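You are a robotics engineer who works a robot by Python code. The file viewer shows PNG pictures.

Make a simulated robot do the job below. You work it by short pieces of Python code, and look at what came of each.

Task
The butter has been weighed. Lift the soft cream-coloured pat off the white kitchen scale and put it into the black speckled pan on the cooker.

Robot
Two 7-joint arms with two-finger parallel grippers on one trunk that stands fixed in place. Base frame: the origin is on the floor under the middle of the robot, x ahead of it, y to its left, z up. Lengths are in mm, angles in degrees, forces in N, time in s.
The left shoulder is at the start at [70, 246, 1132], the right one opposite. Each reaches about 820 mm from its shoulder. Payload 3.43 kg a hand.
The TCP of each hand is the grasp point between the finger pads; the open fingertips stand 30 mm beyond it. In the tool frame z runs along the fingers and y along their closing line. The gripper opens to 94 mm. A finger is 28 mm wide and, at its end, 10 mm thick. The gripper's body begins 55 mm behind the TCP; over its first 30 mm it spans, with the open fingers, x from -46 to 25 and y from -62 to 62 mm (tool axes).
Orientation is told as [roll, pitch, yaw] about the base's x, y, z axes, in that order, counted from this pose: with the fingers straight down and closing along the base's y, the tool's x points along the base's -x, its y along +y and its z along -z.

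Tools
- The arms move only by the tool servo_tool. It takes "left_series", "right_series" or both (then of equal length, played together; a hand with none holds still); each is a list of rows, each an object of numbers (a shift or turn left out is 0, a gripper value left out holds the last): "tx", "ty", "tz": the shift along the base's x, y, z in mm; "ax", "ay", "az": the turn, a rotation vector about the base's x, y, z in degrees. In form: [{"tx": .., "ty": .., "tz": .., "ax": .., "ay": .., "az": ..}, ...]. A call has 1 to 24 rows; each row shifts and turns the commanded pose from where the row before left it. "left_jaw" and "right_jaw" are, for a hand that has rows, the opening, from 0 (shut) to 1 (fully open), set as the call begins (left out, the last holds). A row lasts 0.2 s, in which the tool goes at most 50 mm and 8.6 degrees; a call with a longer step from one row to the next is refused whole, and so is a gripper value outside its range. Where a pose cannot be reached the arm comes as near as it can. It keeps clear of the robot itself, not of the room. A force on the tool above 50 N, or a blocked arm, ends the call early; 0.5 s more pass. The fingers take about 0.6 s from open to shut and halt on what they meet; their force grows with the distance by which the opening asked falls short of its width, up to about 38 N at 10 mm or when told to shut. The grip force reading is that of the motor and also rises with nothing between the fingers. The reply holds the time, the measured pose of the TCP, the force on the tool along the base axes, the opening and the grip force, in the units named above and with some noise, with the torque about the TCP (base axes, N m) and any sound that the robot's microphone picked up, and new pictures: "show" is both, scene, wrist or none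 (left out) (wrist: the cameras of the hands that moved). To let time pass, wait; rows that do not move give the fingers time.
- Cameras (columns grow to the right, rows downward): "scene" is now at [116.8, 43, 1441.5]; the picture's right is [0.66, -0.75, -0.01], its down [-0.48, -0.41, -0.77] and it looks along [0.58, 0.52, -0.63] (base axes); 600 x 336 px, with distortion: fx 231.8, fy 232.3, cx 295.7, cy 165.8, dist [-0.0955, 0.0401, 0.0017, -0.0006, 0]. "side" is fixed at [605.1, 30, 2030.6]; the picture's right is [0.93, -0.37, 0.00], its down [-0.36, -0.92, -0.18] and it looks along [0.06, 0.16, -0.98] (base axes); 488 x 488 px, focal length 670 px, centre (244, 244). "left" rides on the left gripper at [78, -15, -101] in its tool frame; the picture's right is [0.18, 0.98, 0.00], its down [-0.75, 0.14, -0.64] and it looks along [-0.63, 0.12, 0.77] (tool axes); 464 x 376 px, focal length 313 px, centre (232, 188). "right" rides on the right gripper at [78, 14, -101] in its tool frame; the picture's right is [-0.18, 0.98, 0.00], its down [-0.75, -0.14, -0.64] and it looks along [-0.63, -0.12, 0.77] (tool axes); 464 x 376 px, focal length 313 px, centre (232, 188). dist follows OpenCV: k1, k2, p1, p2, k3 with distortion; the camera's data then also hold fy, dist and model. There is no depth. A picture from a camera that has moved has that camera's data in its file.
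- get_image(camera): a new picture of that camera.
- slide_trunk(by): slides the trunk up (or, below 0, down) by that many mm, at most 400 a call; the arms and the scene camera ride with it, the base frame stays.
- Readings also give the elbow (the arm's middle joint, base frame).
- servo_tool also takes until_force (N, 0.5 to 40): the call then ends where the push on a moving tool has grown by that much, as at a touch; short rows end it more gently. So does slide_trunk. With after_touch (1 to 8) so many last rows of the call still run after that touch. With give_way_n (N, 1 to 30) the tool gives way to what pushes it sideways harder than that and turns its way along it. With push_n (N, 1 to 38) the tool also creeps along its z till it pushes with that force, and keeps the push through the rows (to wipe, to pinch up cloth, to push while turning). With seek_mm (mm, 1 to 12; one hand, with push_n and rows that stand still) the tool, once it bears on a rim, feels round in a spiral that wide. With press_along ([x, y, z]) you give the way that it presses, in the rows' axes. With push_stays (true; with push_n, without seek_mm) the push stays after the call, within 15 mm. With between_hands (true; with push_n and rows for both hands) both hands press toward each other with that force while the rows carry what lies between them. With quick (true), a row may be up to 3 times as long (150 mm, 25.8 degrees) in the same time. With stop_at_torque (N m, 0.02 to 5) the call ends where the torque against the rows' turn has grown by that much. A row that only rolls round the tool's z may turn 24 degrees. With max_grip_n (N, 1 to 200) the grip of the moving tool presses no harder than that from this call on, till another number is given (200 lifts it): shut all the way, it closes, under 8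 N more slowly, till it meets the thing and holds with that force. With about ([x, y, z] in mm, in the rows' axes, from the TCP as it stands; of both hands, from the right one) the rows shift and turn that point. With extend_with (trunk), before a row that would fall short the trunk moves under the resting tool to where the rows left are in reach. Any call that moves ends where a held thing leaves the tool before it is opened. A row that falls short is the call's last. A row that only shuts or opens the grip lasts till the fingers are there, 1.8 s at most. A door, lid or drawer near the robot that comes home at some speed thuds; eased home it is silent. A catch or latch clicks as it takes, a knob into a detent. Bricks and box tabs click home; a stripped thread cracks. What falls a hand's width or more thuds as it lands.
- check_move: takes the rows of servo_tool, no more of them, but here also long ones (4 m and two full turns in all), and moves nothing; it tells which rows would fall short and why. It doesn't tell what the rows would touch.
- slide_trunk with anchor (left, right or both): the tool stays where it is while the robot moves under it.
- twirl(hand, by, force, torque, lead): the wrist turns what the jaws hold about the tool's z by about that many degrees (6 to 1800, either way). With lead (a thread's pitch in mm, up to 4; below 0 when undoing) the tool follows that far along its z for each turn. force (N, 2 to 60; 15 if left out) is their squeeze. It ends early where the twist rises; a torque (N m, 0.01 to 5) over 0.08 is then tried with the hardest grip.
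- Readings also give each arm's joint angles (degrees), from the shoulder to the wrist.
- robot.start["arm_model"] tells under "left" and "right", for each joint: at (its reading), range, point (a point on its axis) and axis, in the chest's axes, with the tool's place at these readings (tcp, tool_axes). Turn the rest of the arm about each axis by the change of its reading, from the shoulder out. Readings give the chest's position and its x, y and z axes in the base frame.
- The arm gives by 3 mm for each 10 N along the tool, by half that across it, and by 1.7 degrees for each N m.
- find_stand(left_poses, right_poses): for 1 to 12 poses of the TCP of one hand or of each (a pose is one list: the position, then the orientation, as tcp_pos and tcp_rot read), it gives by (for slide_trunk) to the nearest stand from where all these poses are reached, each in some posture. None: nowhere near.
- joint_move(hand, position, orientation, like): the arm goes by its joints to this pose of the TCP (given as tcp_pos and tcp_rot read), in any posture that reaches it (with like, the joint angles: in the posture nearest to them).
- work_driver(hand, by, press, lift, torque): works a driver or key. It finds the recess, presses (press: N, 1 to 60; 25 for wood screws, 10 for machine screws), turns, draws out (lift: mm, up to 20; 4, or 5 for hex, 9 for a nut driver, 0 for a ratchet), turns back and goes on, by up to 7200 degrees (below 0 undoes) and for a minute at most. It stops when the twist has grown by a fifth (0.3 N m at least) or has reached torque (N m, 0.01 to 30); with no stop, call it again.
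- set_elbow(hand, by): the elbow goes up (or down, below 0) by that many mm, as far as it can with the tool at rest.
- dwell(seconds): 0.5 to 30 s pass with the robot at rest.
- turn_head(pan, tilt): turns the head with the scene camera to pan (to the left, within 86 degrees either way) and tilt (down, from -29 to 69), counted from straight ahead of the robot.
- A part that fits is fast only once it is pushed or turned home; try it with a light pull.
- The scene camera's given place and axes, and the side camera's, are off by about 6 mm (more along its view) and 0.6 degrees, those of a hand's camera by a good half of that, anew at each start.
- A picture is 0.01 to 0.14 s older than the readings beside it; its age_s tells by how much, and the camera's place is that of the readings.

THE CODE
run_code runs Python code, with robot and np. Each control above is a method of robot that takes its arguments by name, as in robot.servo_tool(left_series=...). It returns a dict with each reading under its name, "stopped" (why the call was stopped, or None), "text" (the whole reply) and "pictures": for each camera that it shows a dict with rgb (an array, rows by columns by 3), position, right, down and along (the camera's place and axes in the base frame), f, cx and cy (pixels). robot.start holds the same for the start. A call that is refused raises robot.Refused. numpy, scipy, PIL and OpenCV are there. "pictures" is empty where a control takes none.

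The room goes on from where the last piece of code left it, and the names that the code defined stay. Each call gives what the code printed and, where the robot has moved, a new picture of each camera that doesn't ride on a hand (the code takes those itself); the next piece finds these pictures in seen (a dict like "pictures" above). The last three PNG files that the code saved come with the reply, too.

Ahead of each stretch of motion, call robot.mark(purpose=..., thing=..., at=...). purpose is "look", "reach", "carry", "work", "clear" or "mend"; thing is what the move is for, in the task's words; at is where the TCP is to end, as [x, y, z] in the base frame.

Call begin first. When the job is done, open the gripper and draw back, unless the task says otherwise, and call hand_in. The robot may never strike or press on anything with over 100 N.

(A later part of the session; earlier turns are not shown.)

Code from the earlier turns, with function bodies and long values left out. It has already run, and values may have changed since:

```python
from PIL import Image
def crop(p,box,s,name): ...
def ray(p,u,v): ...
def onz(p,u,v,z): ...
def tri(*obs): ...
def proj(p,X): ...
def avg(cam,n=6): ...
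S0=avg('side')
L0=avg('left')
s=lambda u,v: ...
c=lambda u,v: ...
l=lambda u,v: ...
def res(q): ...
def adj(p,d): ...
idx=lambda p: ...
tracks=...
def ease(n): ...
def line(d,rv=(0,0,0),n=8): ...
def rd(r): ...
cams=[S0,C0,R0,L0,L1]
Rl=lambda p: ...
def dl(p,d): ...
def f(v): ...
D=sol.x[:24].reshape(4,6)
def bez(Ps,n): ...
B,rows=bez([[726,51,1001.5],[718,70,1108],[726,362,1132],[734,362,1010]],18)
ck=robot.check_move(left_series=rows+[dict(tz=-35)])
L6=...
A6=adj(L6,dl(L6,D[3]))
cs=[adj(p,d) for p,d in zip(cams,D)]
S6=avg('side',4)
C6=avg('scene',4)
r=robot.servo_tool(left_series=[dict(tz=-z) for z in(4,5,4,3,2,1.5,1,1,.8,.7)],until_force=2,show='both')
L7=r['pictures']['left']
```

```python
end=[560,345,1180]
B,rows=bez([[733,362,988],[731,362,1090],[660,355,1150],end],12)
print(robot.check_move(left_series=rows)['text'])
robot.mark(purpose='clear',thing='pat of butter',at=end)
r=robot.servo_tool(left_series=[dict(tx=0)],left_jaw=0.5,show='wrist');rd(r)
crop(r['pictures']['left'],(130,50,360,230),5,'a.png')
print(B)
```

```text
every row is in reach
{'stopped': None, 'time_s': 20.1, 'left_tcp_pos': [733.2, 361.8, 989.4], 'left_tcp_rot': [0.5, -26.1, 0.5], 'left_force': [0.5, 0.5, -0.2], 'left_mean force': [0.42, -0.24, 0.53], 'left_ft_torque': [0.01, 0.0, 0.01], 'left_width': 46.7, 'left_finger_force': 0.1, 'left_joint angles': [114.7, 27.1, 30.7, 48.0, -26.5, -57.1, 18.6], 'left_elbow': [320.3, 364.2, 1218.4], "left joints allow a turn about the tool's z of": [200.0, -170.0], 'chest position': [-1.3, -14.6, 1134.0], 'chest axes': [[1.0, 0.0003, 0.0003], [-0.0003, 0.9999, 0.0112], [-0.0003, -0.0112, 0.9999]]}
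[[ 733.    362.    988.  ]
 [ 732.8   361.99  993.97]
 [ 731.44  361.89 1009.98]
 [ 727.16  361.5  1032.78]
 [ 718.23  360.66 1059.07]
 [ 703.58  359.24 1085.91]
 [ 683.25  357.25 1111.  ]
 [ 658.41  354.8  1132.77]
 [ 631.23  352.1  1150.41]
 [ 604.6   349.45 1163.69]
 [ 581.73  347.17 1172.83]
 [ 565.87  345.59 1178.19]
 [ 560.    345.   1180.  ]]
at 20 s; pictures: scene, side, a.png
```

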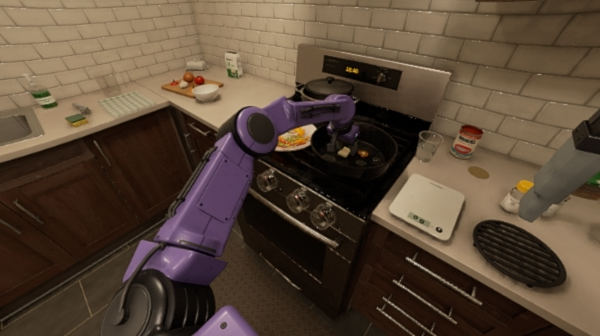

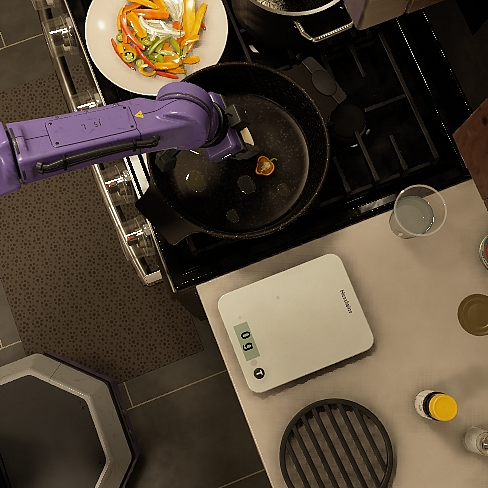

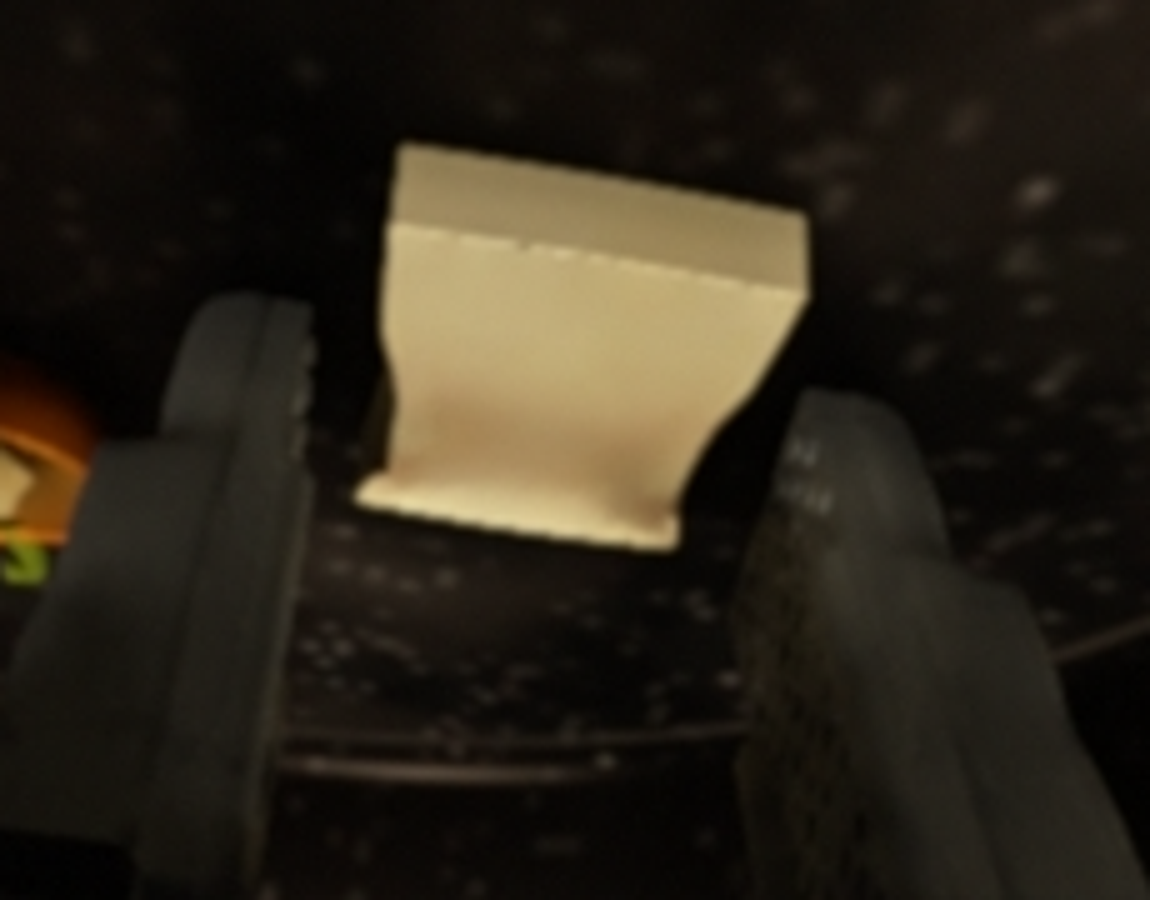

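```python
robot.mark(purpose='clear',thing='pat of butter',at=end)
r=robot.servo_tool(left_series=rows,show='both');rd(r)
crop(r['pictures']['left'],(0,0,464,376),2,'a.png')
S9=avg('side',4);crop(S9,(100,30,380,280),4,'b.png')
Image.fromarray(np.hstack([S0['rgb'],S9['rgb']])).save('c.png')
```

```text
{'stopped': None, 'time_s': 23.0, 'left_tcp_pos': [561.8, 344.5, 1180.0], 'left_tcp_rot': [0.1, -26.0, 0.2], 'left_force': [-0.3, -1.2, -0.3], 'left_ft_torque': [0.01, 0.01, 0.02], 'left_width': 46.7, 'left_finger_force': 0.1, 'left_joint angles': [166.6, 40.7, 18.0, 92.6, -29.5, -72.5, 37.8], 'left_elbow': [146.1, 428.1, 1347.4], "left joints allow a turn about the tool's z of": [230.0, -140.0], 'chest position': [-0.4, -12.5, 1132.7], 'chest axes': [[1.0, 0.0003, 0.0002], [-0.0003, 0.9999, 0.0111], [-0.0002, -0.0111, 0.9999]]}
at 23 s; pictures: scene, side, a.png, b.png, c.png
```

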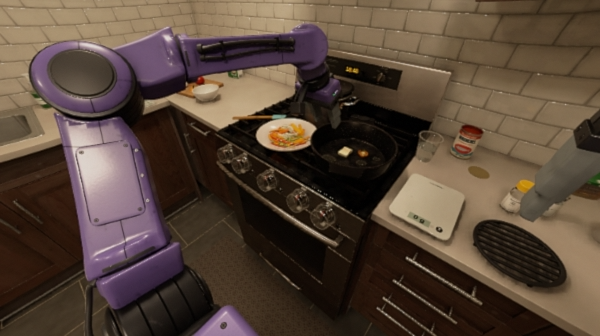

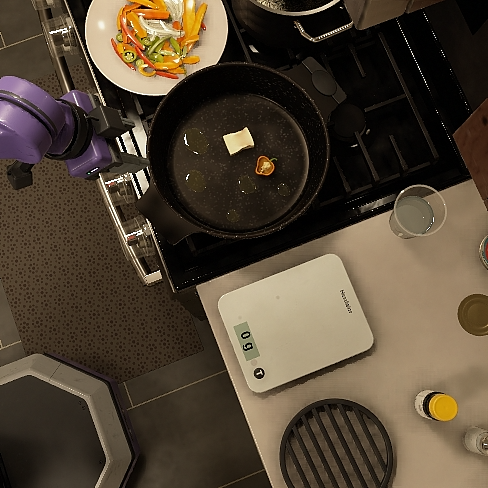

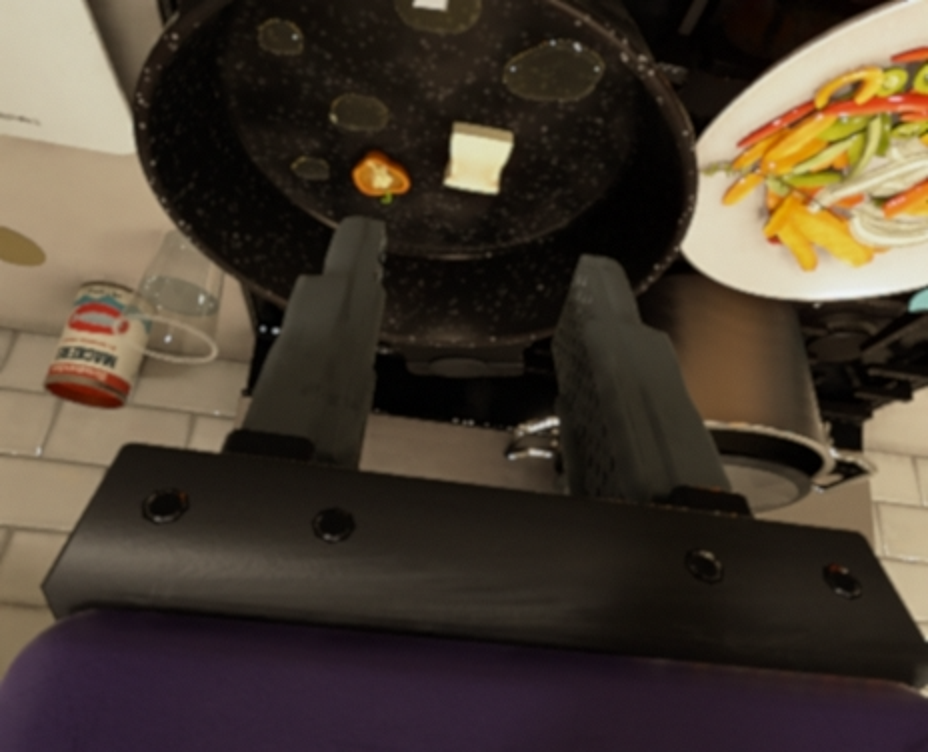

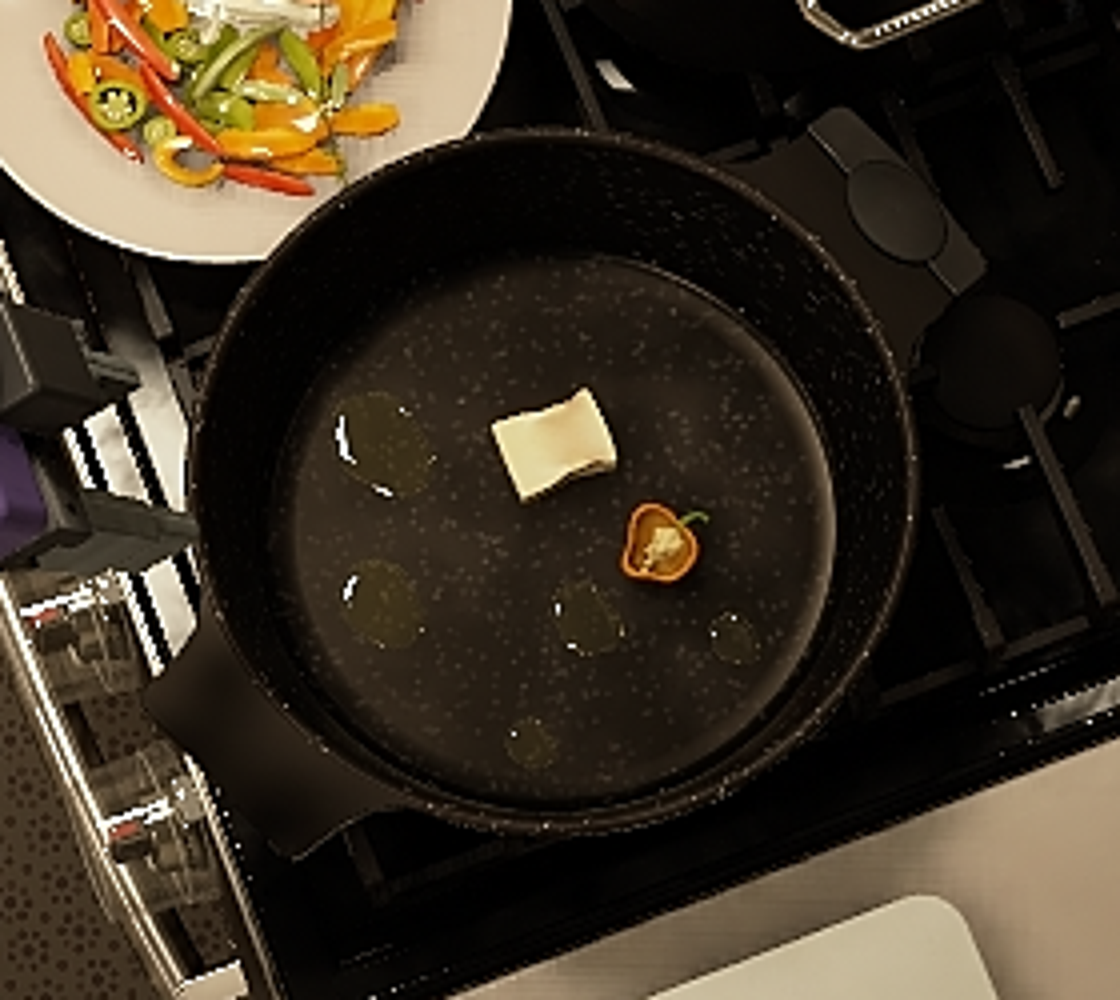

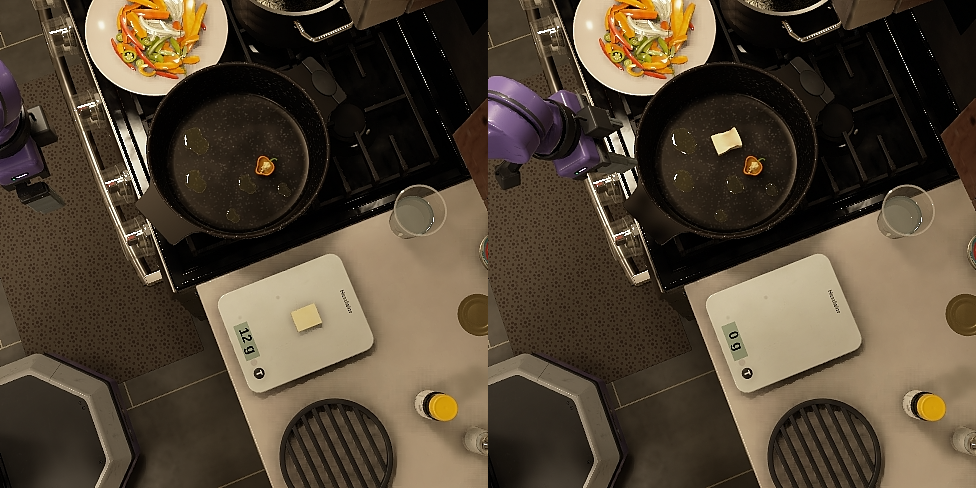

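Request:
hand_in()

```text
Handed in.
```

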